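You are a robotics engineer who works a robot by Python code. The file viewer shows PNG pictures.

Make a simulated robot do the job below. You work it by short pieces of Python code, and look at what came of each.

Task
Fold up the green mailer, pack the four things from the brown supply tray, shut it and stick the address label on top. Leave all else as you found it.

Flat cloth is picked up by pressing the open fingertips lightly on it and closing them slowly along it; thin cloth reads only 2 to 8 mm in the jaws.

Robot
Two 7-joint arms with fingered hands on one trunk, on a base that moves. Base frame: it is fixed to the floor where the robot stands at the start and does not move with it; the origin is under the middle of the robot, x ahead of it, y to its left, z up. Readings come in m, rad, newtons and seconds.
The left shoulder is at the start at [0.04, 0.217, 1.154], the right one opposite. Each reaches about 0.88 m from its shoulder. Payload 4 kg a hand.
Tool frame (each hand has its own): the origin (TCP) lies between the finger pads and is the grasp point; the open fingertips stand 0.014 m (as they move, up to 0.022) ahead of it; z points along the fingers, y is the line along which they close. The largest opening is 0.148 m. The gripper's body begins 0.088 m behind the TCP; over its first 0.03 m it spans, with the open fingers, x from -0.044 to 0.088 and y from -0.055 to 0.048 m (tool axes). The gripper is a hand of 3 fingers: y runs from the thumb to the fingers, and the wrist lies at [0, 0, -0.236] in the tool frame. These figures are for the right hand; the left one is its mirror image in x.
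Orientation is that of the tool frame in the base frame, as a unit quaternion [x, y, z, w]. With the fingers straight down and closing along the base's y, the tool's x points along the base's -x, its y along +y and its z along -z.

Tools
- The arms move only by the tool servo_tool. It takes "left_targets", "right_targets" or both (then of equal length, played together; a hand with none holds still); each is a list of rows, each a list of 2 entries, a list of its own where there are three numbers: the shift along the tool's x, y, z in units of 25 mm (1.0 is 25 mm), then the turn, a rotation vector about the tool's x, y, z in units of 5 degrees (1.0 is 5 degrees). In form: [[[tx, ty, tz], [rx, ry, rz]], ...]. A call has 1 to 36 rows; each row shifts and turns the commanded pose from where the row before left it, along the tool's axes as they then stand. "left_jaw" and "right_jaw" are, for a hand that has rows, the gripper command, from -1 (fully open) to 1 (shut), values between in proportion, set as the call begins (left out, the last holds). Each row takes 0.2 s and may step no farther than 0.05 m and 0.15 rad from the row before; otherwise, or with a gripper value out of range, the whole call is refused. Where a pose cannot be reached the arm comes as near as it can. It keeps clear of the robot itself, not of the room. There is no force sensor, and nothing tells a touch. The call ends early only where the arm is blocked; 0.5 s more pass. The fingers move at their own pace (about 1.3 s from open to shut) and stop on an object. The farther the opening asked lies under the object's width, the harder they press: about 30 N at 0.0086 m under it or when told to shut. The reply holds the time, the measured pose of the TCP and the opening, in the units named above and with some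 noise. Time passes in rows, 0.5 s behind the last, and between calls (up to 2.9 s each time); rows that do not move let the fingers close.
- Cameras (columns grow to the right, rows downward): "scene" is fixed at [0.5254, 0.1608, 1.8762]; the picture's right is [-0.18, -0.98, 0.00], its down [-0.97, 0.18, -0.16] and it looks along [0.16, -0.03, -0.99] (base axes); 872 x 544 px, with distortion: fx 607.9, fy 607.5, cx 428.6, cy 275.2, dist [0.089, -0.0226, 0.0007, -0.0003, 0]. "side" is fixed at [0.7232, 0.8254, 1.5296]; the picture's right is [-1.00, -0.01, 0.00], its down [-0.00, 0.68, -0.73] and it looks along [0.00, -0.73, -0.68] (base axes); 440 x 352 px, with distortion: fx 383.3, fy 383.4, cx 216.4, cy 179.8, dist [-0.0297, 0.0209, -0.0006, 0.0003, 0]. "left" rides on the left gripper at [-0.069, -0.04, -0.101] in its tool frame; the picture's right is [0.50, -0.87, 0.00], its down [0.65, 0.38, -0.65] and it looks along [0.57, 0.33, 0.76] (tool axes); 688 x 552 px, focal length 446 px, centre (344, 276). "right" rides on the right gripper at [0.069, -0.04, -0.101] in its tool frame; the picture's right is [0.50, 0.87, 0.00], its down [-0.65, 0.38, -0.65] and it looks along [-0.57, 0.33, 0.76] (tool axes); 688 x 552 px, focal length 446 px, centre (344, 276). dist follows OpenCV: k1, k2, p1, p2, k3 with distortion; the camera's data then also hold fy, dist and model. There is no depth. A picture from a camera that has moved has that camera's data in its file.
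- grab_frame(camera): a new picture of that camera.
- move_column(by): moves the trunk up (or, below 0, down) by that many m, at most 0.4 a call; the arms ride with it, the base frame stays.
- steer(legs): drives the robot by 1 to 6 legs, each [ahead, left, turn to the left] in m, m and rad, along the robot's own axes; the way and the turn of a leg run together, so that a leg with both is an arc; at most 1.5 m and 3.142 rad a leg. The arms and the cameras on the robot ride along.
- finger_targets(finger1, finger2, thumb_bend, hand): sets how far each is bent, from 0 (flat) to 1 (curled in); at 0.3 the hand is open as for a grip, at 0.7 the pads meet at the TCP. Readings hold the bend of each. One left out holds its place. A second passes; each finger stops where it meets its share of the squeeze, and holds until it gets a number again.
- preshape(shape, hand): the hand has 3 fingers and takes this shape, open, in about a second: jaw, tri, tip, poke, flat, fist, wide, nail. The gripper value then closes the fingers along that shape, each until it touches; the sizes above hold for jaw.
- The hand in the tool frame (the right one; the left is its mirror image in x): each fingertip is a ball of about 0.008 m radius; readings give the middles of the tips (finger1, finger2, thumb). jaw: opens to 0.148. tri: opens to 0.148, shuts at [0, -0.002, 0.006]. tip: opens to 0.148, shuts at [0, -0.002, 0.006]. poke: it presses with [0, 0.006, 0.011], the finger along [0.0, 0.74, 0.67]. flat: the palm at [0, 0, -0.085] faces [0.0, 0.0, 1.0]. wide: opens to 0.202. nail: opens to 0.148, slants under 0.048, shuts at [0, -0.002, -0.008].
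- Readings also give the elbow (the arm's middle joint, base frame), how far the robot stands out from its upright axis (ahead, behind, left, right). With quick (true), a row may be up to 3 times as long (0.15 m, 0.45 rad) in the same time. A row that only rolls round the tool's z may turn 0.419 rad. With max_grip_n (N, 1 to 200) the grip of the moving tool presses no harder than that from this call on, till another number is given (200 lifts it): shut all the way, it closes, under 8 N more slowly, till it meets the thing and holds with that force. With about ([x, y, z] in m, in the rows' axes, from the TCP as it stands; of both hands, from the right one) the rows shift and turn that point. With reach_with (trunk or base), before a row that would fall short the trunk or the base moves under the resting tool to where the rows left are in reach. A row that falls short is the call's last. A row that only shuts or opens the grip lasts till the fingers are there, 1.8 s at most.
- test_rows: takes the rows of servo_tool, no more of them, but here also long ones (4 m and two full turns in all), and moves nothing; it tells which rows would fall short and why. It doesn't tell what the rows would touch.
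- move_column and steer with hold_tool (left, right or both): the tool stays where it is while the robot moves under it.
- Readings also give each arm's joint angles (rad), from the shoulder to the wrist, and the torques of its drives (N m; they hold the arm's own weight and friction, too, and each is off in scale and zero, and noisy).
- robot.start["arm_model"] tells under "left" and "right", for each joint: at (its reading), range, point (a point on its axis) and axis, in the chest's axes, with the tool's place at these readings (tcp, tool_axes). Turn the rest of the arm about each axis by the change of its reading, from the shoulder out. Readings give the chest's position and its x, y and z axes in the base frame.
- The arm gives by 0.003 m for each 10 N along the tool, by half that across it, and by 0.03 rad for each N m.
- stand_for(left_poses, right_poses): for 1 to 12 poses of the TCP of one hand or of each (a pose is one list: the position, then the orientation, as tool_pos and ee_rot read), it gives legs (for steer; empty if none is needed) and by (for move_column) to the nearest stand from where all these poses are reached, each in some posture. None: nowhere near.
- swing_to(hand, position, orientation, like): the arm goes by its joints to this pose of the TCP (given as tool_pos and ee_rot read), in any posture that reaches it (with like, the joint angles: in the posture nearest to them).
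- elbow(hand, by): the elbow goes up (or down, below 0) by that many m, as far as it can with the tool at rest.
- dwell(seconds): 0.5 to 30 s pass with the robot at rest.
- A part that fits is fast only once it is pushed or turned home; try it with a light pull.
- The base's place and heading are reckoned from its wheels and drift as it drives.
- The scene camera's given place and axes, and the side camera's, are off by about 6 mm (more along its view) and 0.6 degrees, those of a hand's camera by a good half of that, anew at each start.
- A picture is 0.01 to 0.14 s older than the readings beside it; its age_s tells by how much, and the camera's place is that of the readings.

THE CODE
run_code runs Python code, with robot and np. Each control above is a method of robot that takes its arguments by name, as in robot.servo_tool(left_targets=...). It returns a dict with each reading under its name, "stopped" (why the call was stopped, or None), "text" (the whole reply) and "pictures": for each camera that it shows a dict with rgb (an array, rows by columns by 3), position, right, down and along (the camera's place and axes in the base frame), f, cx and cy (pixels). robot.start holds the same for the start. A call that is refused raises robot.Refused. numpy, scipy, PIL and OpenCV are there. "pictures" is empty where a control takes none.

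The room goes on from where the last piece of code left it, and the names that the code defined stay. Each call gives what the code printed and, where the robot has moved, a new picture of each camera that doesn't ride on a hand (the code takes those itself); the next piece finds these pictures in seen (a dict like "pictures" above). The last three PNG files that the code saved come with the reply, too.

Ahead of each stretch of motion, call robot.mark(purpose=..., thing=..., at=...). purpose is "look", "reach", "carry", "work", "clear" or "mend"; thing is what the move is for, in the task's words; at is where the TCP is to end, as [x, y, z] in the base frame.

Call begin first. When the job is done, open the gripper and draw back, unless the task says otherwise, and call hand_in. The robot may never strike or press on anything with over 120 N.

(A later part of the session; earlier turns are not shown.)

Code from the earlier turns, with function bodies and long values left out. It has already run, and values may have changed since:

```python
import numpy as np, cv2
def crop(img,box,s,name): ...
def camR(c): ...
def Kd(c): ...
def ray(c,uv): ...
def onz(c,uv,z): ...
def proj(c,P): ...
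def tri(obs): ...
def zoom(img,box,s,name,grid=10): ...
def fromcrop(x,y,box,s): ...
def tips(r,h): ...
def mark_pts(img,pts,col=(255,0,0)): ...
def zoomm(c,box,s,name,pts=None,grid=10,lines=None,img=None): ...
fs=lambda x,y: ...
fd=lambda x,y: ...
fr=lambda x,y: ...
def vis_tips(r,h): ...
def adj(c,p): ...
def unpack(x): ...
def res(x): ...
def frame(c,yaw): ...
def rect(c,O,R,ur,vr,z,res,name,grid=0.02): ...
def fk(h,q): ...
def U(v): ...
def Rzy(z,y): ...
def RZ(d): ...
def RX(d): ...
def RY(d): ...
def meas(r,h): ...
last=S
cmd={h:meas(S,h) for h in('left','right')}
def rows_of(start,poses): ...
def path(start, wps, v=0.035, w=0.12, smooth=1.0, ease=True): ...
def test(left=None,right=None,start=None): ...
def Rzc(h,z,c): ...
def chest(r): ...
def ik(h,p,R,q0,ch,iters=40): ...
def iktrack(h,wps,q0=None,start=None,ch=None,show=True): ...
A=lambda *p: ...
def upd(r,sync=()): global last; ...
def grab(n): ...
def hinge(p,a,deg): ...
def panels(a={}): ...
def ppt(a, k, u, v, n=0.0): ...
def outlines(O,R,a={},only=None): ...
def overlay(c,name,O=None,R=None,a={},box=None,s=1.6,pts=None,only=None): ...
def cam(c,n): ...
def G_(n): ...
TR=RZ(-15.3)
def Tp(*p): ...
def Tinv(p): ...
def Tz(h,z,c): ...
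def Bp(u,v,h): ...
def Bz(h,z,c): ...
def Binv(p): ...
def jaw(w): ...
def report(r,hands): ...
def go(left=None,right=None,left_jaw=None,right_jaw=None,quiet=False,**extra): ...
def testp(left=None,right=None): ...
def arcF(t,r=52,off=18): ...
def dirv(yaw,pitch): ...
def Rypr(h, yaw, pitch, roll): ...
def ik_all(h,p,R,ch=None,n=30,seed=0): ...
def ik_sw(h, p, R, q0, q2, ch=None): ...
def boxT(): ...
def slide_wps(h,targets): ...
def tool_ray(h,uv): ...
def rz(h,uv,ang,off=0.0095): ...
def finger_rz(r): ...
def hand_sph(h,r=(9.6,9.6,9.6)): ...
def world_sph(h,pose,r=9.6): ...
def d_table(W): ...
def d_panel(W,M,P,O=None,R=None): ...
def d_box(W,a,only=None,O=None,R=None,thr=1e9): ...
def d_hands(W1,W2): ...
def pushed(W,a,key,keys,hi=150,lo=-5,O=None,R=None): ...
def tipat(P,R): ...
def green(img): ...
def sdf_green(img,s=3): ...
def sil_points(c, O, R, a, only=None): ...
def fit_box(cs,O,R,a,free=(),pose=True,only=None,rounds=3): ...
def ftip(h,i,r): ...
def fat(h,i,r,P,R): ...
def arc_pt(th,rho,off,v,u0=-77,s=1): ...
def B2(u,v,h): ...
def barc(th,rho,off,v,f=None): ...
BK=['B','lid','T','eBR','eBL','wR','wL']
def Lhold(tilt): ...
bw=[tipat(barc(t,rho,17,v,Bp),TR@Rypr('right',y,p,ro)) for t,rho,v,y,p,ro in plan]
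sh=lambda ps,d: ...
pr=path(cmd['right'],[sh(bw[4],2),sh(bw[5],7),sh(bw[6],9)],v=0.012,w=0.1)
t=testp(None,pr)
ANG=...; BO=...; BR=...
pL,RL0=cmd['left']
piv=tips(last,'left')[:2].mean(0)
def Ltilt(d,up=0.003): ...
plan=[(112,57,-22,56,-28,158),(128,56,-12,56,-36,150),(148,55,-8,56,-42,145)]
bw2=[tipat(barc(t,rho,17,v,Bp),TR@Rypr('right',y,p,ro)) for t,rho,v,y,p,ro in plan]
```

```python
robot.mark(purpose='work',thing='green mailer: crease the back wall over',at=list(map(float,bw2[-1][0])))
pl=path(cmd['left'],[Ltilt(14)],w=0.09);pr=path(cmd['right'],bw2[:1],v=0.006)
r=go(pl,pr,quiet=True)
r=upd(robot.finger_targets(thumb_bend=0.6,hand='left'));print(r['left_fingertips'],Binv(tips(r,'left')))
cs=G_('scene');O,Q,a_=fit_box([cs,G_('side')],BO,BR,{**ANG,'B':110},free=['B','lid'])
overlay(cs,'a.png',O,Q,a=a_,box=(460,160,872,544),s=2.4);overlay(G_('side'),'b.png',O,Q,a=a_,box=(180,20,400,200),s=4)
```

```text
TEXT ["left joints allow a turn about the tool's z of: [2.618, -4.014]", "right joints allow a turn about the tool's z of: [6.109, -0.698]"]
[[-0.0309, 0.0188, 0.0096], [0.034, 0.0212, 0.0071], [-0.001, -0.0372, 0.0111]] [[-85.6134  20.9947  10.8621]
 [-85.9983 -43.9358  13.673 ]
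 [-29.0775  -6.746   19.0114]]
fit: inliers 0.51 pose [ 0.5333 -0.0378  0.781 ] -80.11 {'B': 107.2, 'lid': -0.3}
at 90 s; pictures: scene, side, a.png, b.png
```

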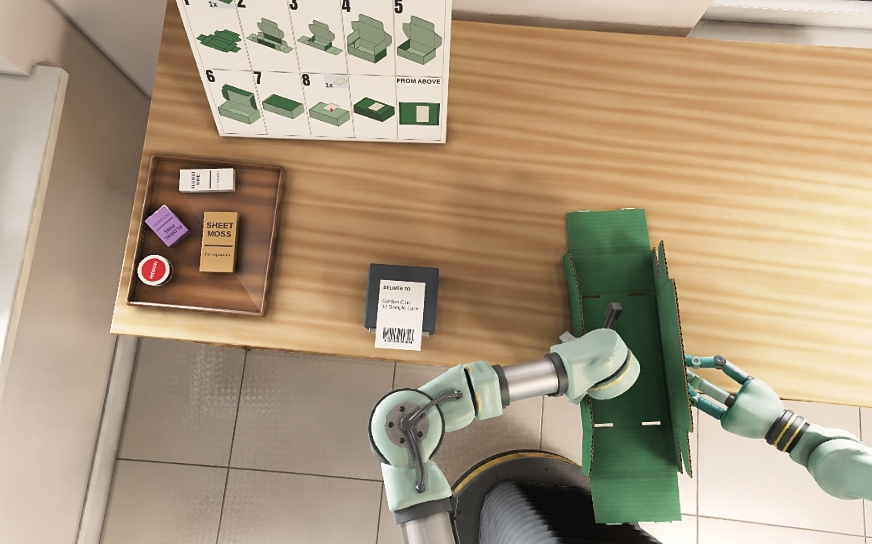

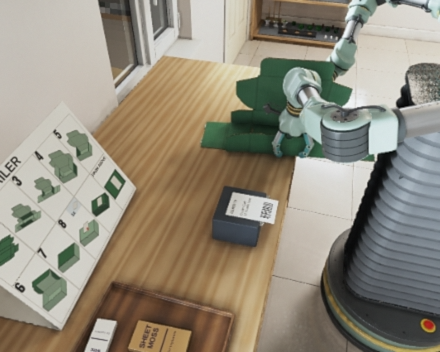

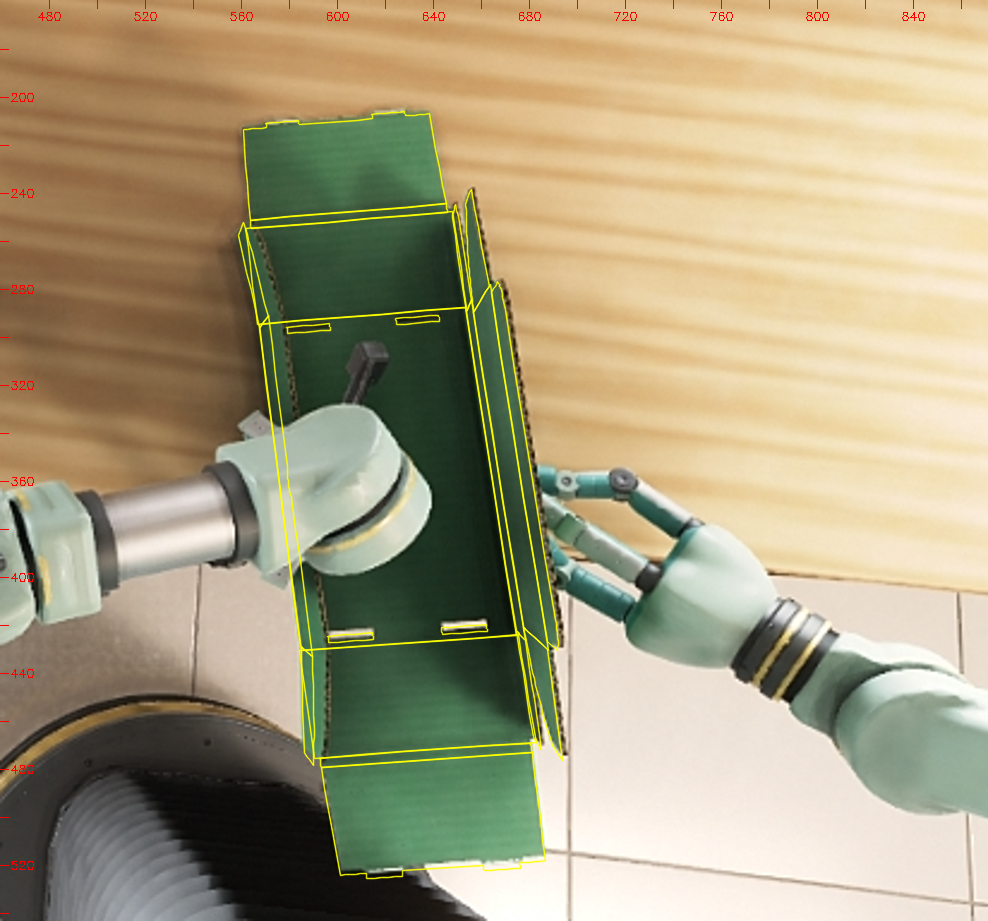

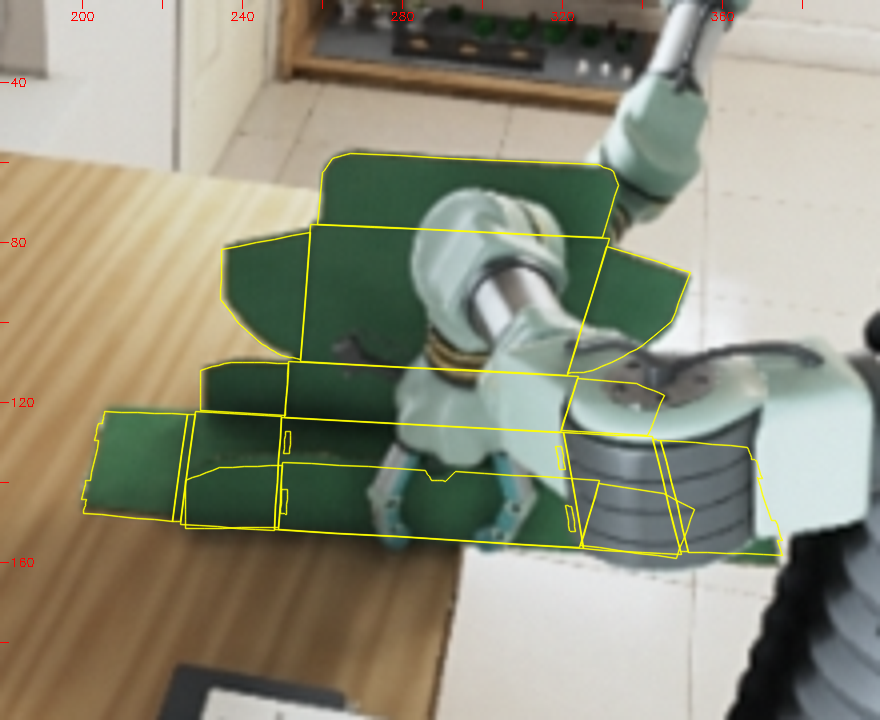

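```python
BO,BR=O,Q
plan=[(128,56,-8,56,-36,150),(140,55,0,56,-40,147),(150,55,2,56,-43,145)]
bw2=[tipat(barc(t,rho,17,v,Bp),TR@Rypr('right',y,p,ro)) for t,rho,v,y,p,ro in plan]
pl=path(cmd['left'],[Ltilt(30,.005),Ltilt(48,.005)],w=0.085);pr=path(cmd['right'],bw2,v=0.007)
t=testp(pl,pr);print(len(pl),len(pr),t)
if t.startswith('every'):
    r=go(pl,pr);print(r['right_fingertips'],r['right_joint torques'],Binv(tips(r,'left')))
    cs=G_('scene');O,Q,a_=fit_box([cs,G_('side')],BO,BR,{**ANG,'B':145,'lid':-8,'eBR':-20,'eBL':-20},free=['B','lid','eBR','eBL','T'])
    overlay(cs,'a.png',O,Q,a=a_,box=(460,160,872,544),s=2.4);overlay(G_('side'),'b.png',O,Q,a=a_,box=(180,40,400,220),s=4)
```

```text
8 8 every row is in reach
TEXT ["left joints allow a turn about the tool's z of: [2.269, -4.363]", "right joints allow a turn about the tool's z of: [5.934, -0.175]"]
left T [0.5155 0.0378 0.8173] lag mm(T) [1.5 3.5 1.1] deg [ 0.6 -0.   0.5] w 0.0445 q [ 0.99  0.73 -1.26  1.79 -1.94  1.03 -0.75]
right T [ 0.539  -0.0815  0.8301] lag mm(T) [-0.1 -2.8  3.7] deg [ 0.3  0.1 -0.1] w 0.0 q [ 1.82  0.46 -2.58  1.96  2.62  0.41 -2.7 ]
[[0.0059, 0.0019, 0.0039], [-0.0124, -0.0007, 0.0071], [-0.0001, -0.0102, 0.0056]] [13.52, -3.95, 5.86, 1.97, -0.3, -0.08, -0.02] [[-89.1261  26.192   12.452 ]
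 [-88.0484 -41.5855  17.9167]
 [-53.8959  -3.1937  51.3262]]
fit: inliers 0.50 pose [ 0.543  -0.0353  0.781 ] -76.68 {'B': 159.6, 'lid': -28.9, 'eBR': -10.7, 'eBL': -7.2, 'T': 11.6}
at 93 s; pictures: scene, side, a.png, b.png
```

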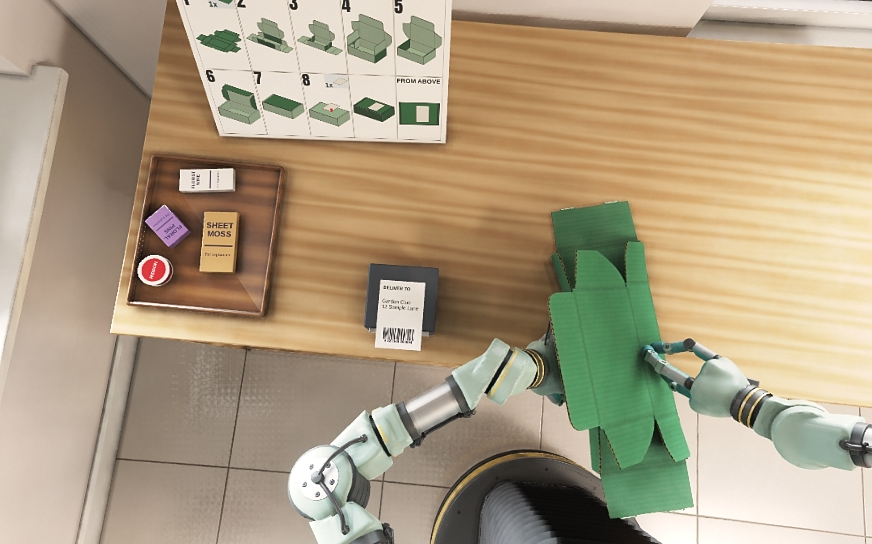

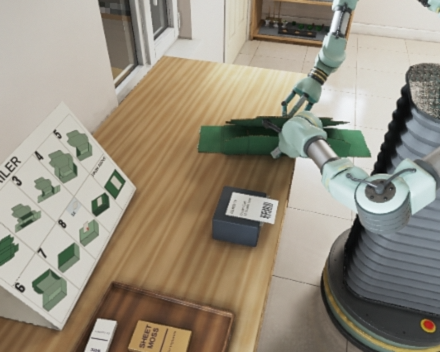

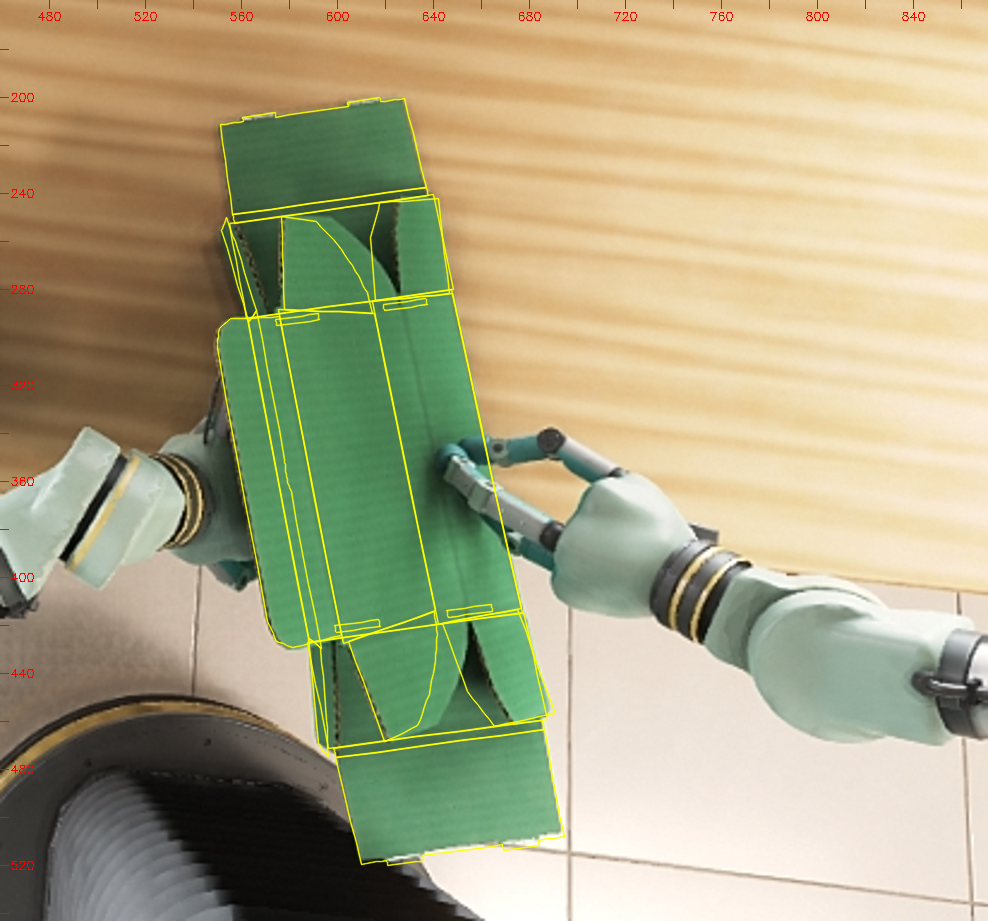

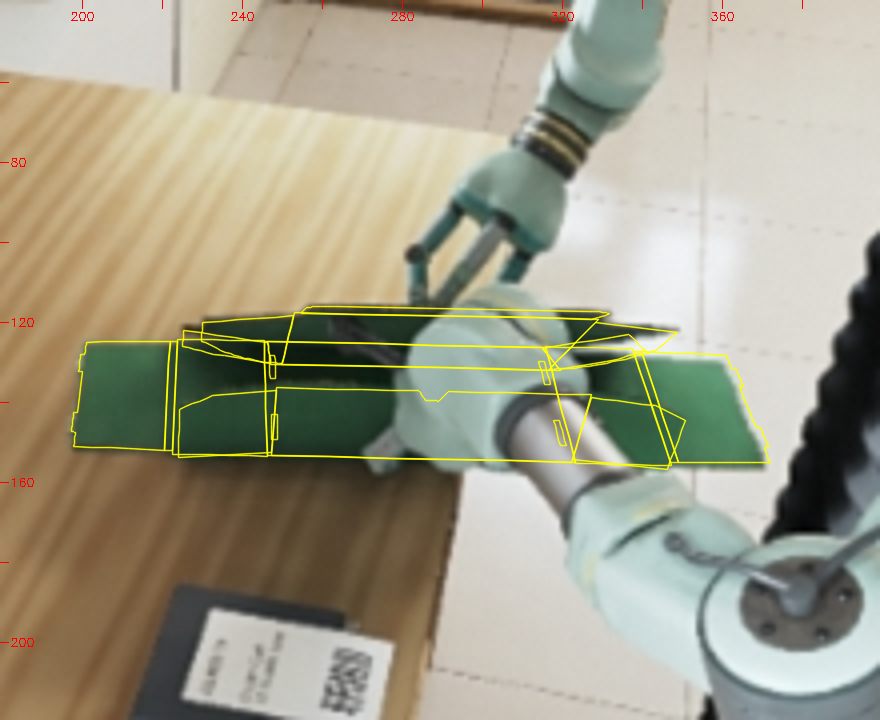

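```python
O,Q,a_=fit_box([cs],O,Q,{**ANG,'B':138,'lid':0,'eBR':-8,'eBL':-8,'T':0},only=['iL','SL','iR','SR'])
ll=[onz(cs,fromcrop(x,y,(460,160),2.4),0.83) for x,y in((400,300),(468,620))]
for zz in(0.82,0.83,0.84): print(zz,[np.round((onz(cs,fromcrop(x,y,(460,160),2.4),zz)-O)@Q*1000) for x,y in((400,300),(468,620))])
BO,BR=O,Q;print(Binv(tips(last,'right')),pushed(world_sph('right',meas(last,'right')),{},'B',BK,hi=170))
overlay(cs,'a.png',O,Q,a=a_,box=(500,180,760,530),s=3.2)
```

```text
fit: inliers 0.64 pose [ 0.5425 -0.0351  0.781 ] -76.67 {}
0.82 [array([ 25., 113.,  39.]), array([  25., -114.,   39.])]
0.83 [array([ 21., 112.,  49.]), array([  22., -113.,   49.])]
0.84 [array([ 18., 111.,  59.]), array([  18., -112.,   59.])]
[[ 44.0993 -15.9689  42.0235]
 [ 34.7944  -4.2851  53.3724]
 [ 48.531   -3.7184  45.9714]] (145.0, 'B', 'f1d')
at 93 s; pictures: a.png
```

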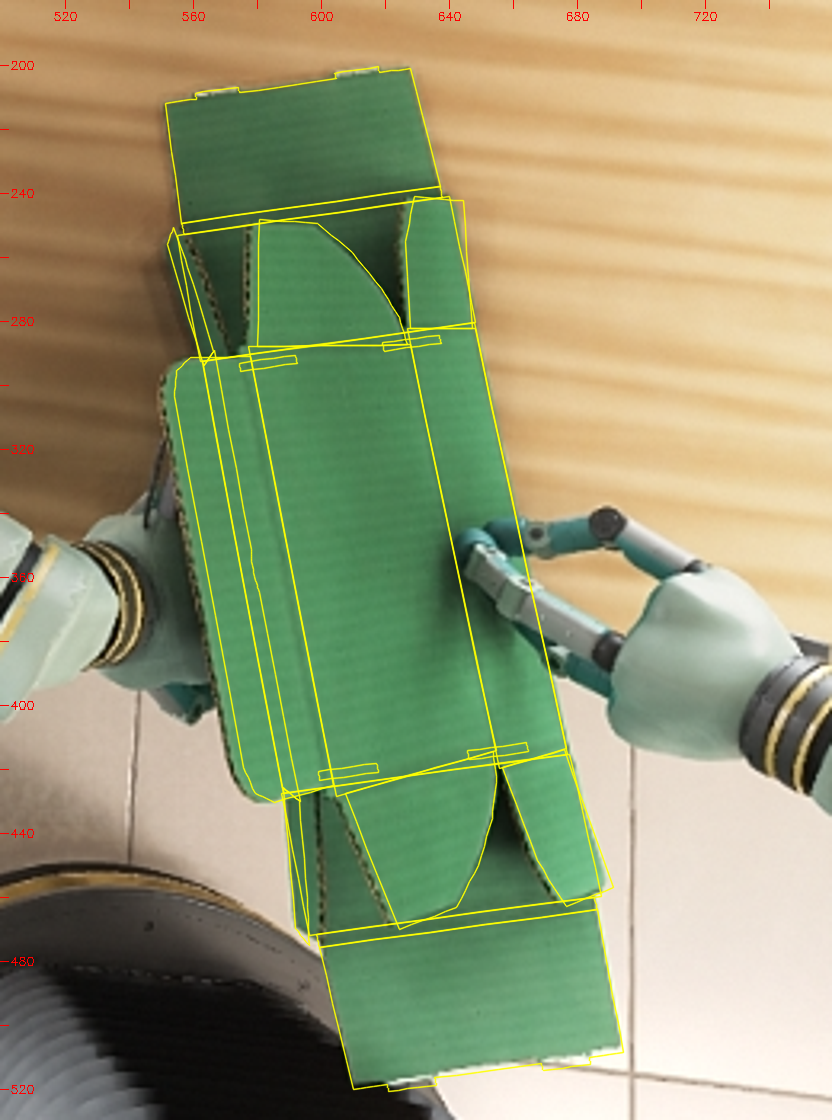

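```python
p,R=cmd['right'];n=BR@np.array([-0.5,0,-0.866])
r=go(right=path(cmd['right'],[(p+n*0.008,R)],v=0.003));print(r['right_joint torques'],r['right_fingertips'])
r=upd(robot.dwell(seconds=10));report(r,['left','right']);print(r['right_joint torques'])
cs=G_('scene');print([np.round((onz(cs,fromcrop(x,y,(460,160),2.4),0.823)-O)@Q*1000) for x,y in((400,300),(468,620))])
overlay(cs,'a.png',O,Q,a={**a_,'B':145,'lid':-5,'eBL':-20,'eBR':-20},box=(500,180,760,530),s=3.2)
```

```text
TEXT ["right joints allow a turn about the tool's z of: [5.934, -0.175]"]
right T [ 0.54   -0.0776  0.8256] lag mm(T) [ 1.8 -2.8  6.2] deg [ 0.3 -0.3 -0.3] w 0.0 q [ 1.8   0.46 -2.56  1.96  2.65  0.42 -2.74]
[8.41, -5.85, 3.67, 3.98, 0.09, -1.35, 0.02] [[0.0052, 0.0021, 0.0029], [-0.0073, 0.0047, 0.0037], [0.0003, -0.0102, 0.0073]]
left T [0.5143 0.0381 0.8183] lag mm(T) [0.3 3.8 2.1] deg [ 0.5 -0.1  0.5] w 0.0452 q [ 0.99  0.73 -1.26  1.8  -1.94  1.03 -0.74]
right T [ 0.54   -0.0766  0.8243] lag mm(T) [ 1.7 -1.8  4.9] deg [ 0.1 -0.2 -0.3] w 0.0 q [ 1.8   0.46 -2.56  1.96  2.65  0.42 -2.74]
[10.59, -4.42, 4.52, 2.53, -0.09, -0.89, -0.04]
[array([ 24., 112.,  42.]), array([  24., -114.,   42.])]
at 104 s; pictures: scene, side, a.png
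```

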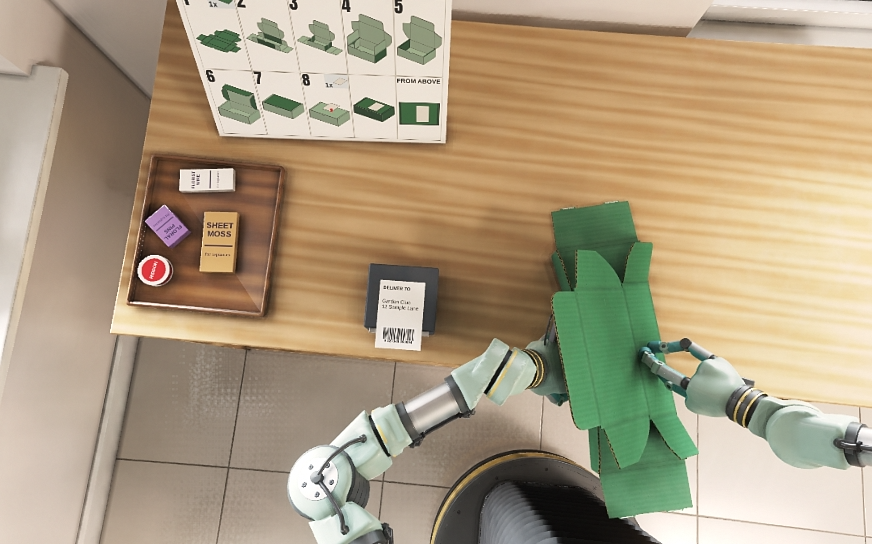

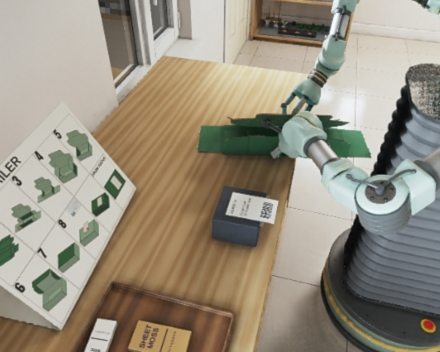

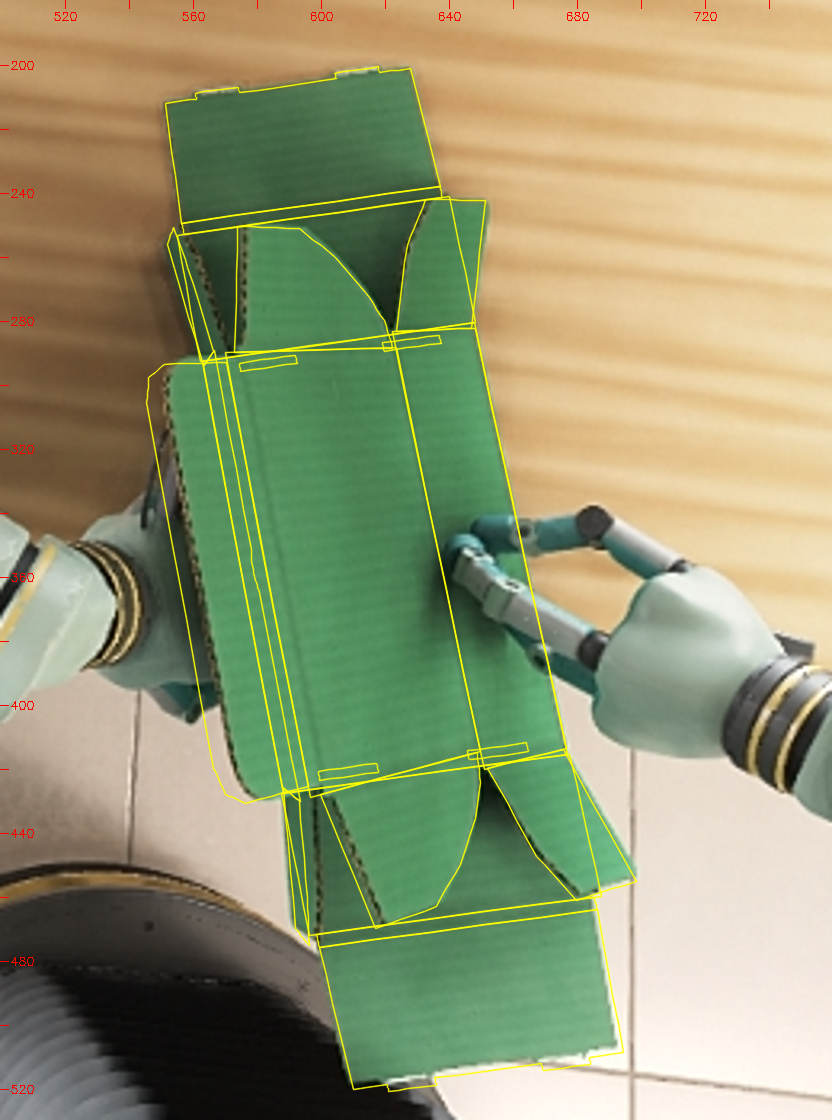

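```python
plan=[(128,56,-8,56,-38,152),(105,57,-20,57,-32,165),(80,58,-30,58,-30,180),(55,66,-40,60,-32,190)]
Rw=[tipat(barc(t,rho,19,v,Bp),TR@Rypr('right',y,p,ro)) for t,rho,v,y,p,ro in plan]+[(Tp(0.53,-0.27,0.865),TR@Rypr('right',62,-36,200),0.03),(Tp(0.56,-0.32,0.87),TR@Rypr('right',65,-36,205),0.03)]
pr=path(cmd['right'],Rw,v=0.016,w=0.1)
pl=[cmd['left']]*2+path(cmd['left'],[Ltilt(30,.005),Ltilt(4,.03)],w=0.09)
t=testp(pl,pr);print(len(pl),len(pr),t,[d_table(world_sph('right',p))[0] for p in pr],Binv(pl[-1][0]))
if t.startswith('every'):
    robot.mark(purpose='clear',thing='green mailer: back wall',at=list(map(float,pr[-1][0])))
    r=go(pl,pr);print(Binv(tips(r,'left')))
    cs=G_('scene');BO,BR,ANG=fit_box([cs,G_('side')],BO,BR,{**ANG,'F':85,'B':85,'lid':0,'eBR':-6,'eBL':-6,'T':0},free=['B','lid','eBR','eBL'],rounds=4)
    overlay(cs,'a.png',a=ANG,box=(460,160,872,544),s=2.8);overlay(G_('side'),'b.png',a=ANG,box=(180,20,400,200),s=4)
```

```text
12 16 every row is in reach [24.7, 34.6, 41.1, 41.3, 36.0, 32.6, 31.3, 32.3, 33.9, 32.4, 41.7, 52.1, 62.4, 67.9, 70.1, 71.2] [-63.6822 -12.3817  23.9514]
TEXT ["left joints allow a turn about the tool's z of: [2.618, -4.014]", "right joints allow a turn about the tool's z of: [4.887, -1.571]"]
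left T [0.5162 0.0251 0.8045] lag mm(T) [ 0.4  1.1 -0.5] deg [0.3 0.  0.1] w 0.0386 q [ 1.42  0.32 -1.7   1.6  -2.24  1.69 -0.56]
right T [ 0.5566 -0.32    0.8678] lag mm(T) [-3.4  0.  -2.2] deg [ 0.3 -0.1 -0.2] w 0.0014 q [ 1.25  1.18 -1.59  1.55  2.65 -0.84 -1.73]
[[-83.2997  18.7267  14.2711]
 [-86.0781 -47.3467  16.8599]
 [-38.0997 -12.4935  17.1386]]
fit: inliers 0.59 pose [ 0.5413 -0.0459  0.781 ] -79.28 {'B': 83.2, 'lid': 0.4, 'eBR': -9.6, 'eBL': -9.3}
at 109 s; pictures: scene, side, a.png, b.png
```

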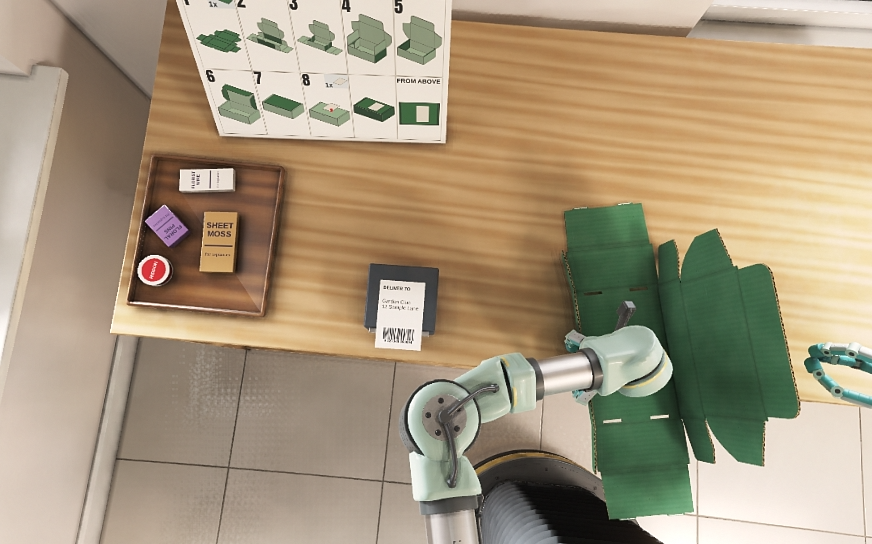

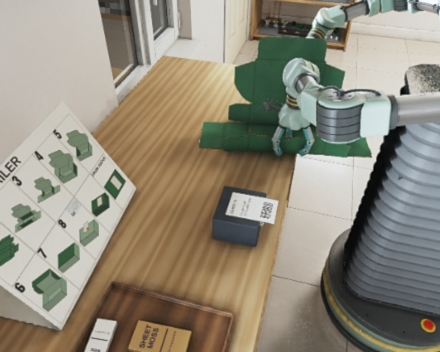

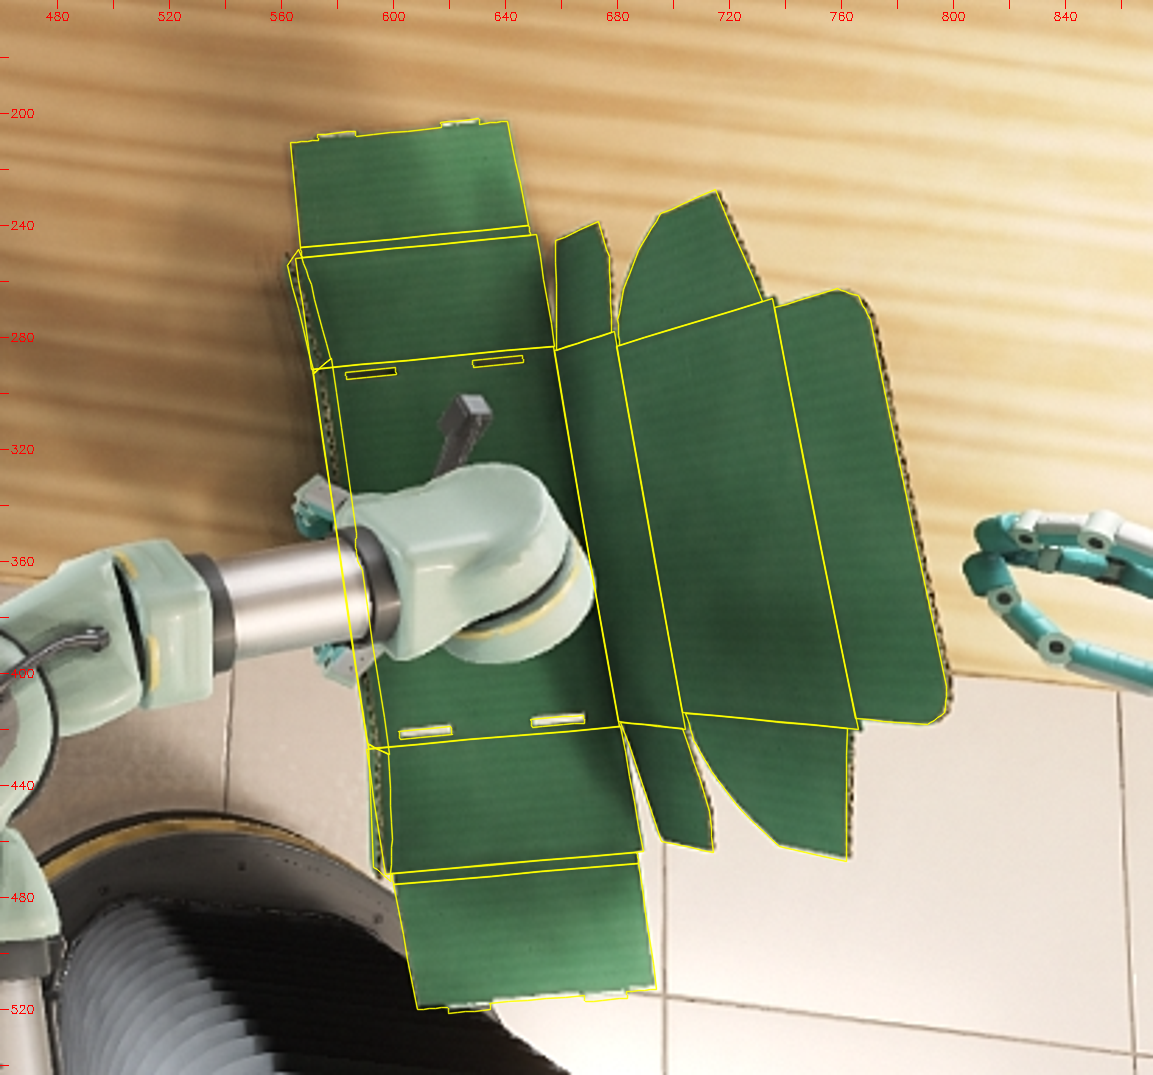

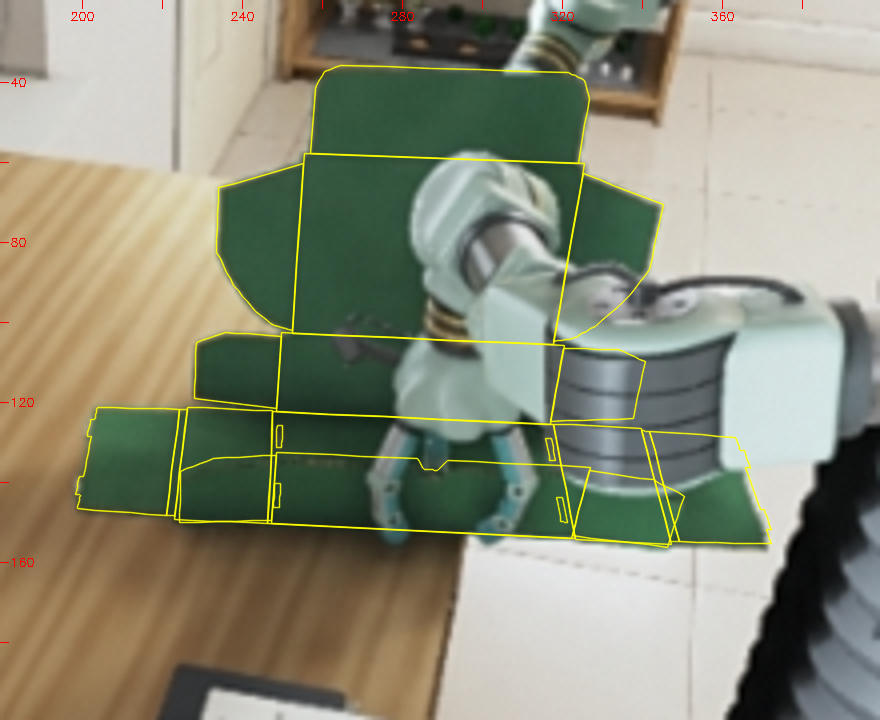

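```python
import inspect
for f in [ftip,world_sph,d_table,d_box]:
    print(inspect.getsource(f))
cs=G_('scene');cd=G_('side')
overlay(cs,'a.png',a=ANG,s=1.5);overlay(cd,'b.png',a=ANG,s=2.5)
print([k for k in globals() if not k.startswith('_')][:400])
```

```text
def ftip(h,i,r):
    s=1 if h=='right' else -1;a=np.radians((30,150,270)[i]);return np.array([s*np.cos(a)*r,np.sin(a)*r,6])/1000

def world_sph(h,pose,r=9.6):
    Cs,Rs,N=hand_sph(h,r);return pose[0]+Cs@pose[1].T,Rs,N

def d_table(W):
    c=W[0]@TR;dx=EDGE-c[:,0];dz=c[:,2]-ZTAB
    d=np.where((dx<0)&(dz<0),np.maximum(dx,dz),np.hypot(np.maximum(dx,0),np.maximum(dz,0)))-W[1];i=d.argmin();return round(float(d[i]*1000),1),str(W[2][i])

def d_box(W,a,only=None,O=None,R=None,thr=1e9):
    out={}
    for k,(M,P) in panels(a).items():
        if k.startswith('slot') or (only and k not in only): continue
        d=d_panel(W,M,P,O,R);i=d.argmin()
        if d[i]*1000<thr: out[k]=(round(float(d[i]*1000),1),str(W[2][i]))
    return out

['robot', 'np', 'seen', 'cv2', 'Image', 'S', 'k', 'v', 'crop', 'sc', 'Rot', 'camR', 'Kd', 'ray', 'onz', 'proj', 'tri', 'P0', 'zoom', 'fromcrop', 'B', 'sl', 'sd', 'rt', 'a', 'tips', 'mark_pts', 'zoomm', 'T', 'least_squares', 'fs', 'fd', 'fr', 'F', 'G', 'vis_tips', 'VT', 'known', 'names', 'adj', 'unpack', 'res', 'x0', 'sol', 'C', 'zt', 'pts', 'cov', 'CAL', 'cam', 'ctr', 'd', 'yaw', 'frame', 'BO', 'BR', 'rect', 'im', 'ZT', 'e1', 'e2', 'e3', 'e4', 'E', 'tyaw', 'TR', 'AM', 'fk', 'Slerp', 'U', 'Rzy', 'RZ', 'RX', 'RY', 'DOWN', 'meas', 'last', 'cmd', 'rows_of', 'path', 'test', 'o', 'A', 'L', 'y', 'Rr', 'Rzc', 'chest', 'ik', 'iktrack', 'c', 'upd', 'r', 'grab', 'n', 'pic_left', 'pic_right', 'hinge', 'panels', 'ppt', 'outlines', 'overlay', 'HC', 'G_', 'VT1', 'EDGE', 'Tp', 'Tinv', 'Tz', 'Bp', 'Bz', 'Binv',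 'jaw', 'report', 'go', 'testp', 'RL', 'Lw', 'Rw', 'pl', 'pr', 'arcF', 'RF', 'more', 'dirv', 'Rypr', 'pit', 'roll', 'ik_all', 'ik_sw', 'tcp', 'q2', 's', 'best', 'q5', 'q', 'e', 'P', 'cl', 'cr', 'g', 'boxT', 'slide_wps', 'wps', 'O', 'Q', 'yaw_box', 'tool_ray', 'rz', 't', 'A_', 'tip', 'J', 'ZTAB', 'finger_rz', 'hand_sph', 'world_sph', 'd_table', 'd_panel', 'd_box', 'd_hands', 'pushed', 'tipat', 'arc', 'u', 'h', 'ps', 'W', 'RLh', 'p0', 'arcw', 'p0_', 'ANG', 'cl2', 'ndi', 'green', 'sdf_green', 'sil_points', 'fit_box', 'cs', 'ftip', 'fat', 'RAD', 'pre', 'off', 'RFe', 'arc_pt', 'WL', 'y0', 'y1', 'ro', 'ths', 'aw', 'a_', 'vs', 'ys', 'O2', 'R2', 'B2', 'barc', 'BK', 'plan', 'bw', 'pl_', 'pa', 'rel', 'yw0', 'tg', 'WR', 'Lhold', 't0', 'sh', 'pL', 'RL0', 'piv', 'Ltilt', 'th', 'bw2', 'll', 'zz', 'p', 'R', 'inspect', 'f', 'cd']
at 109 s; pictures: a.png, b.png
```

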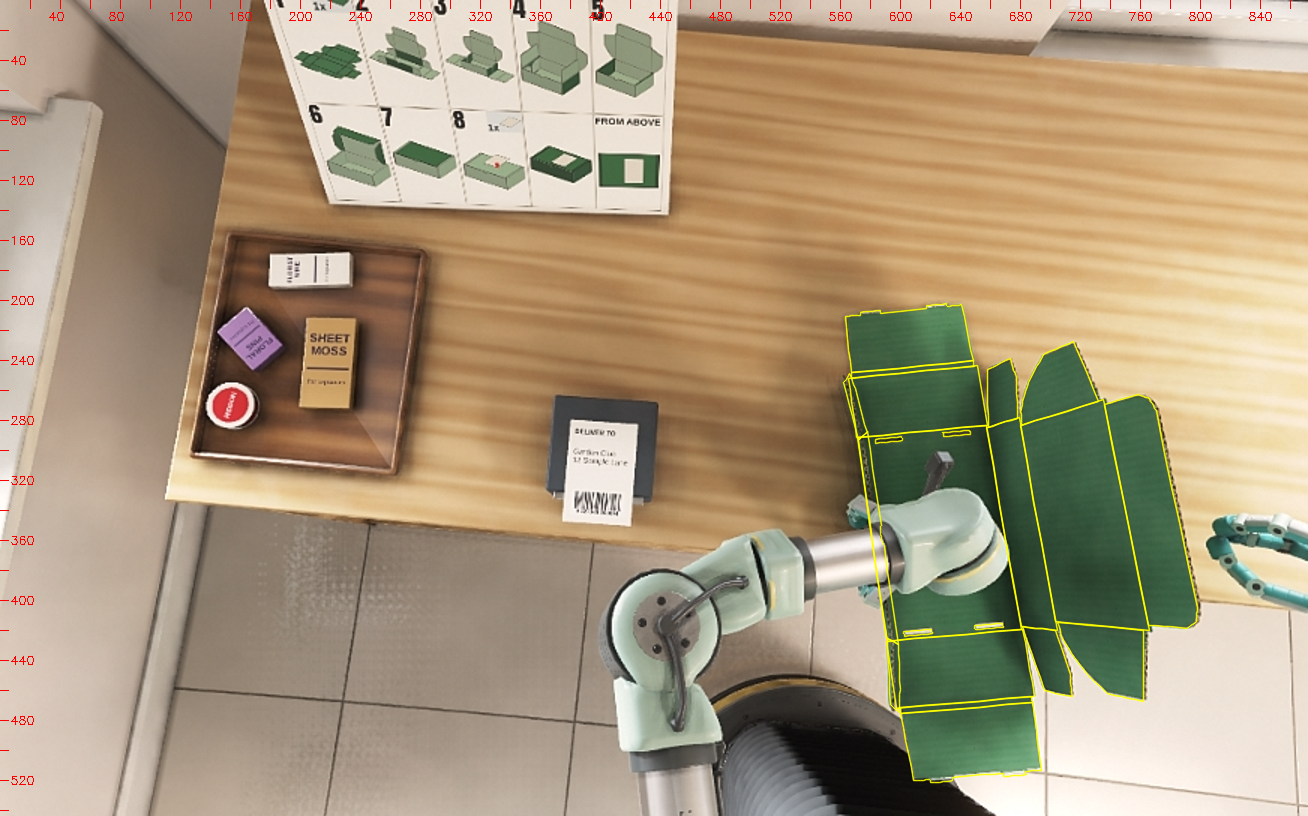

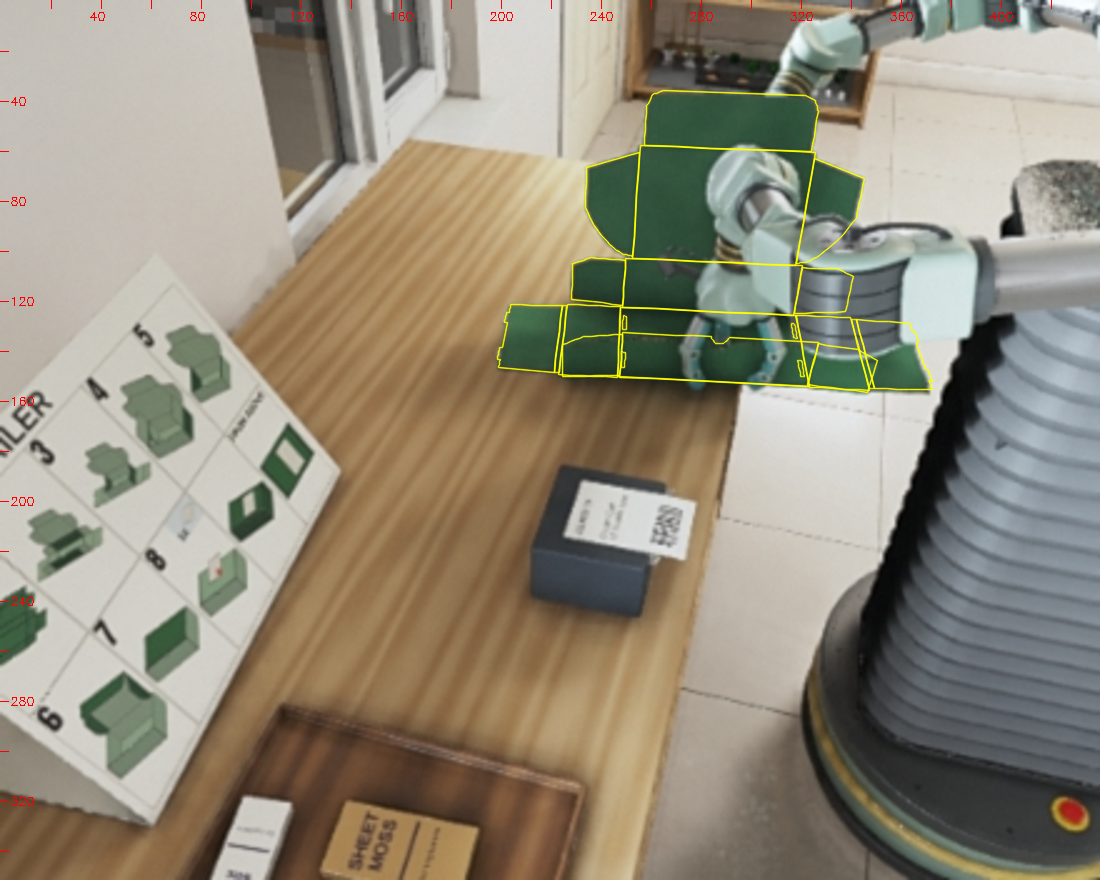

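```python
wps,O,Q=slide_wps('left',[(0.537,-0.046,-58),(0.532,-0.046,-38),(0.528,-0.046,-17),(0.525,-0.046,3.5)])
pl=path(cmd['left'],wps,v=0.02,w=0.08,smooth=1.5)
print(len(pl),testp(left=pl),np.round(Tinv(wps[-1][0]),3))
iktrack('left',wps)
WR=world_sph('right',cmd['right'])
for yw in (-60,-40,-20,0,5):
    print(yw,d_box(WR,ANG,O=Tp(0.53,-0.046,BO[2]),R=TR@RZ(yw),thr=70))
```

```text
20 every row is in reach [ 0.452 -0.063  0.805]
left [ 1.37  0.31 -1.64  1.68 -2.32  1.76 -0.14] err 0.000 elbow [0.47 0.16 1.08] wrist [ 0.47 -0.12  1.04]
left [ 1.32  0.27 -1.59  1.72 -2.41  1.84  0.25] err 0.000 elbow [0.46 0.14 1.06] wrist [ 0.45 -0.13  1.04]
left [ 1.27  0.21 -1.53  1.72 -2.49  1.93  0.61] err 0.000 elbow [0.46 0.12 1.04] wrist [ 0.43 -0.15  1.04]
left [ 1.23  0.13 -1.48  1.66 -2.57  2.01  0.93] err 0.000 elbow [0.45 0.1  1.03] wrist [ 0.42 -0.18  1.04]
-60 {}
-40 {}
-20 {'eBR': (55.1, 'f1d')}
0 {'iR': (68.2, 'thd')}
5 {'iR': (68.6, 'thd')}
at 109 s; pictures: scene, side
```

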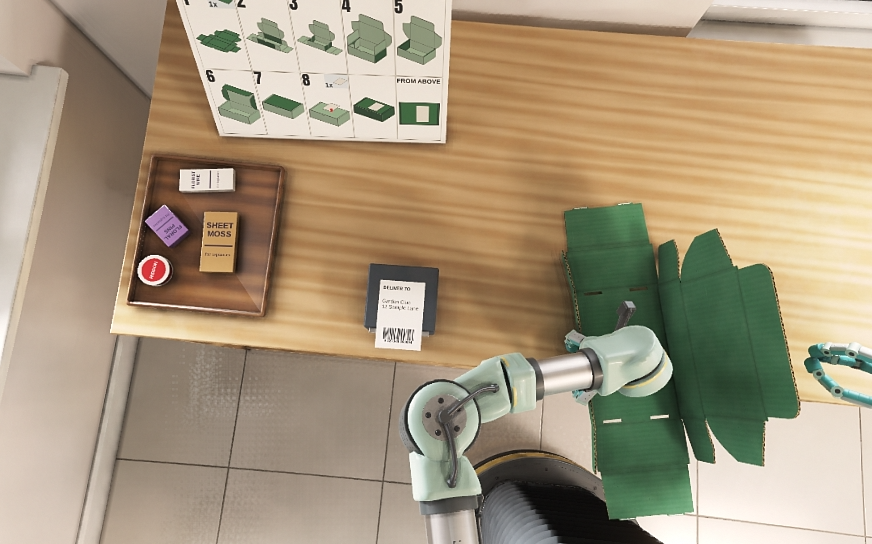

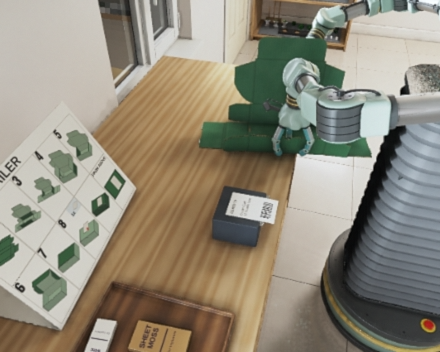

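```python
robot.mark(purpose='carry',thing='green mailer',at=[float(x) for x in wps[-1][0]])
r=upd(robot.finger_targets(thumb_bend=0.85,hand='left'))
print(r['left_bend'],r['left_fingertips'])
r=go(left=pl)
print(r['left_bend'],r['left_fingertips'])
cs=G_('scene');cd=G_('side')
O,Q,a=fit_box([cs,cd],Tp(0.525,-0.046,BO[2]),TR@RZ(0),ANG,free=('F','B','lid'),rounds=4)
overlay(cs,'a.png',O,Q,a,box=(400,120,872,520),s=2.6);overlay(cd,'b.png',O,Q,a,box=(170,0,400,200),s=4)
```

```text
[0.54, 0.52, 0.83] [[-0.0295, 0.0192, 0.0089], [0.0359, 0.0216, 0.0062], [-0.0005, 0.0059, -0.0028]]
TEXT ["left joints allow a turn about the tool's z of: [4.363, -2.269]"]
left T [ 0.4503 -0.0622  0.8057] lag mm(T) [-2.2  0.3  0.7] deg [ 0.2  0.2 -0.4] w 0.0203 q [ 1.25  0.14 -1.52  1.68 -2.53  1.97  0.97]
[0.54, 0.51, 0.87] [[-0.03, 0.0208, 0.0105], [0.0371, 0.0228, 0.0072], [0.0002, 0.0081, -0.0038]]
fit: inliers 0.56 pose [ 0.5139 -0.0492  0.781 ] 3.32 {'F': 105.1, 'B': 80.5, 'lid': 0.5}
at 115 s; pictures: scene, side, a.png, b.png
```

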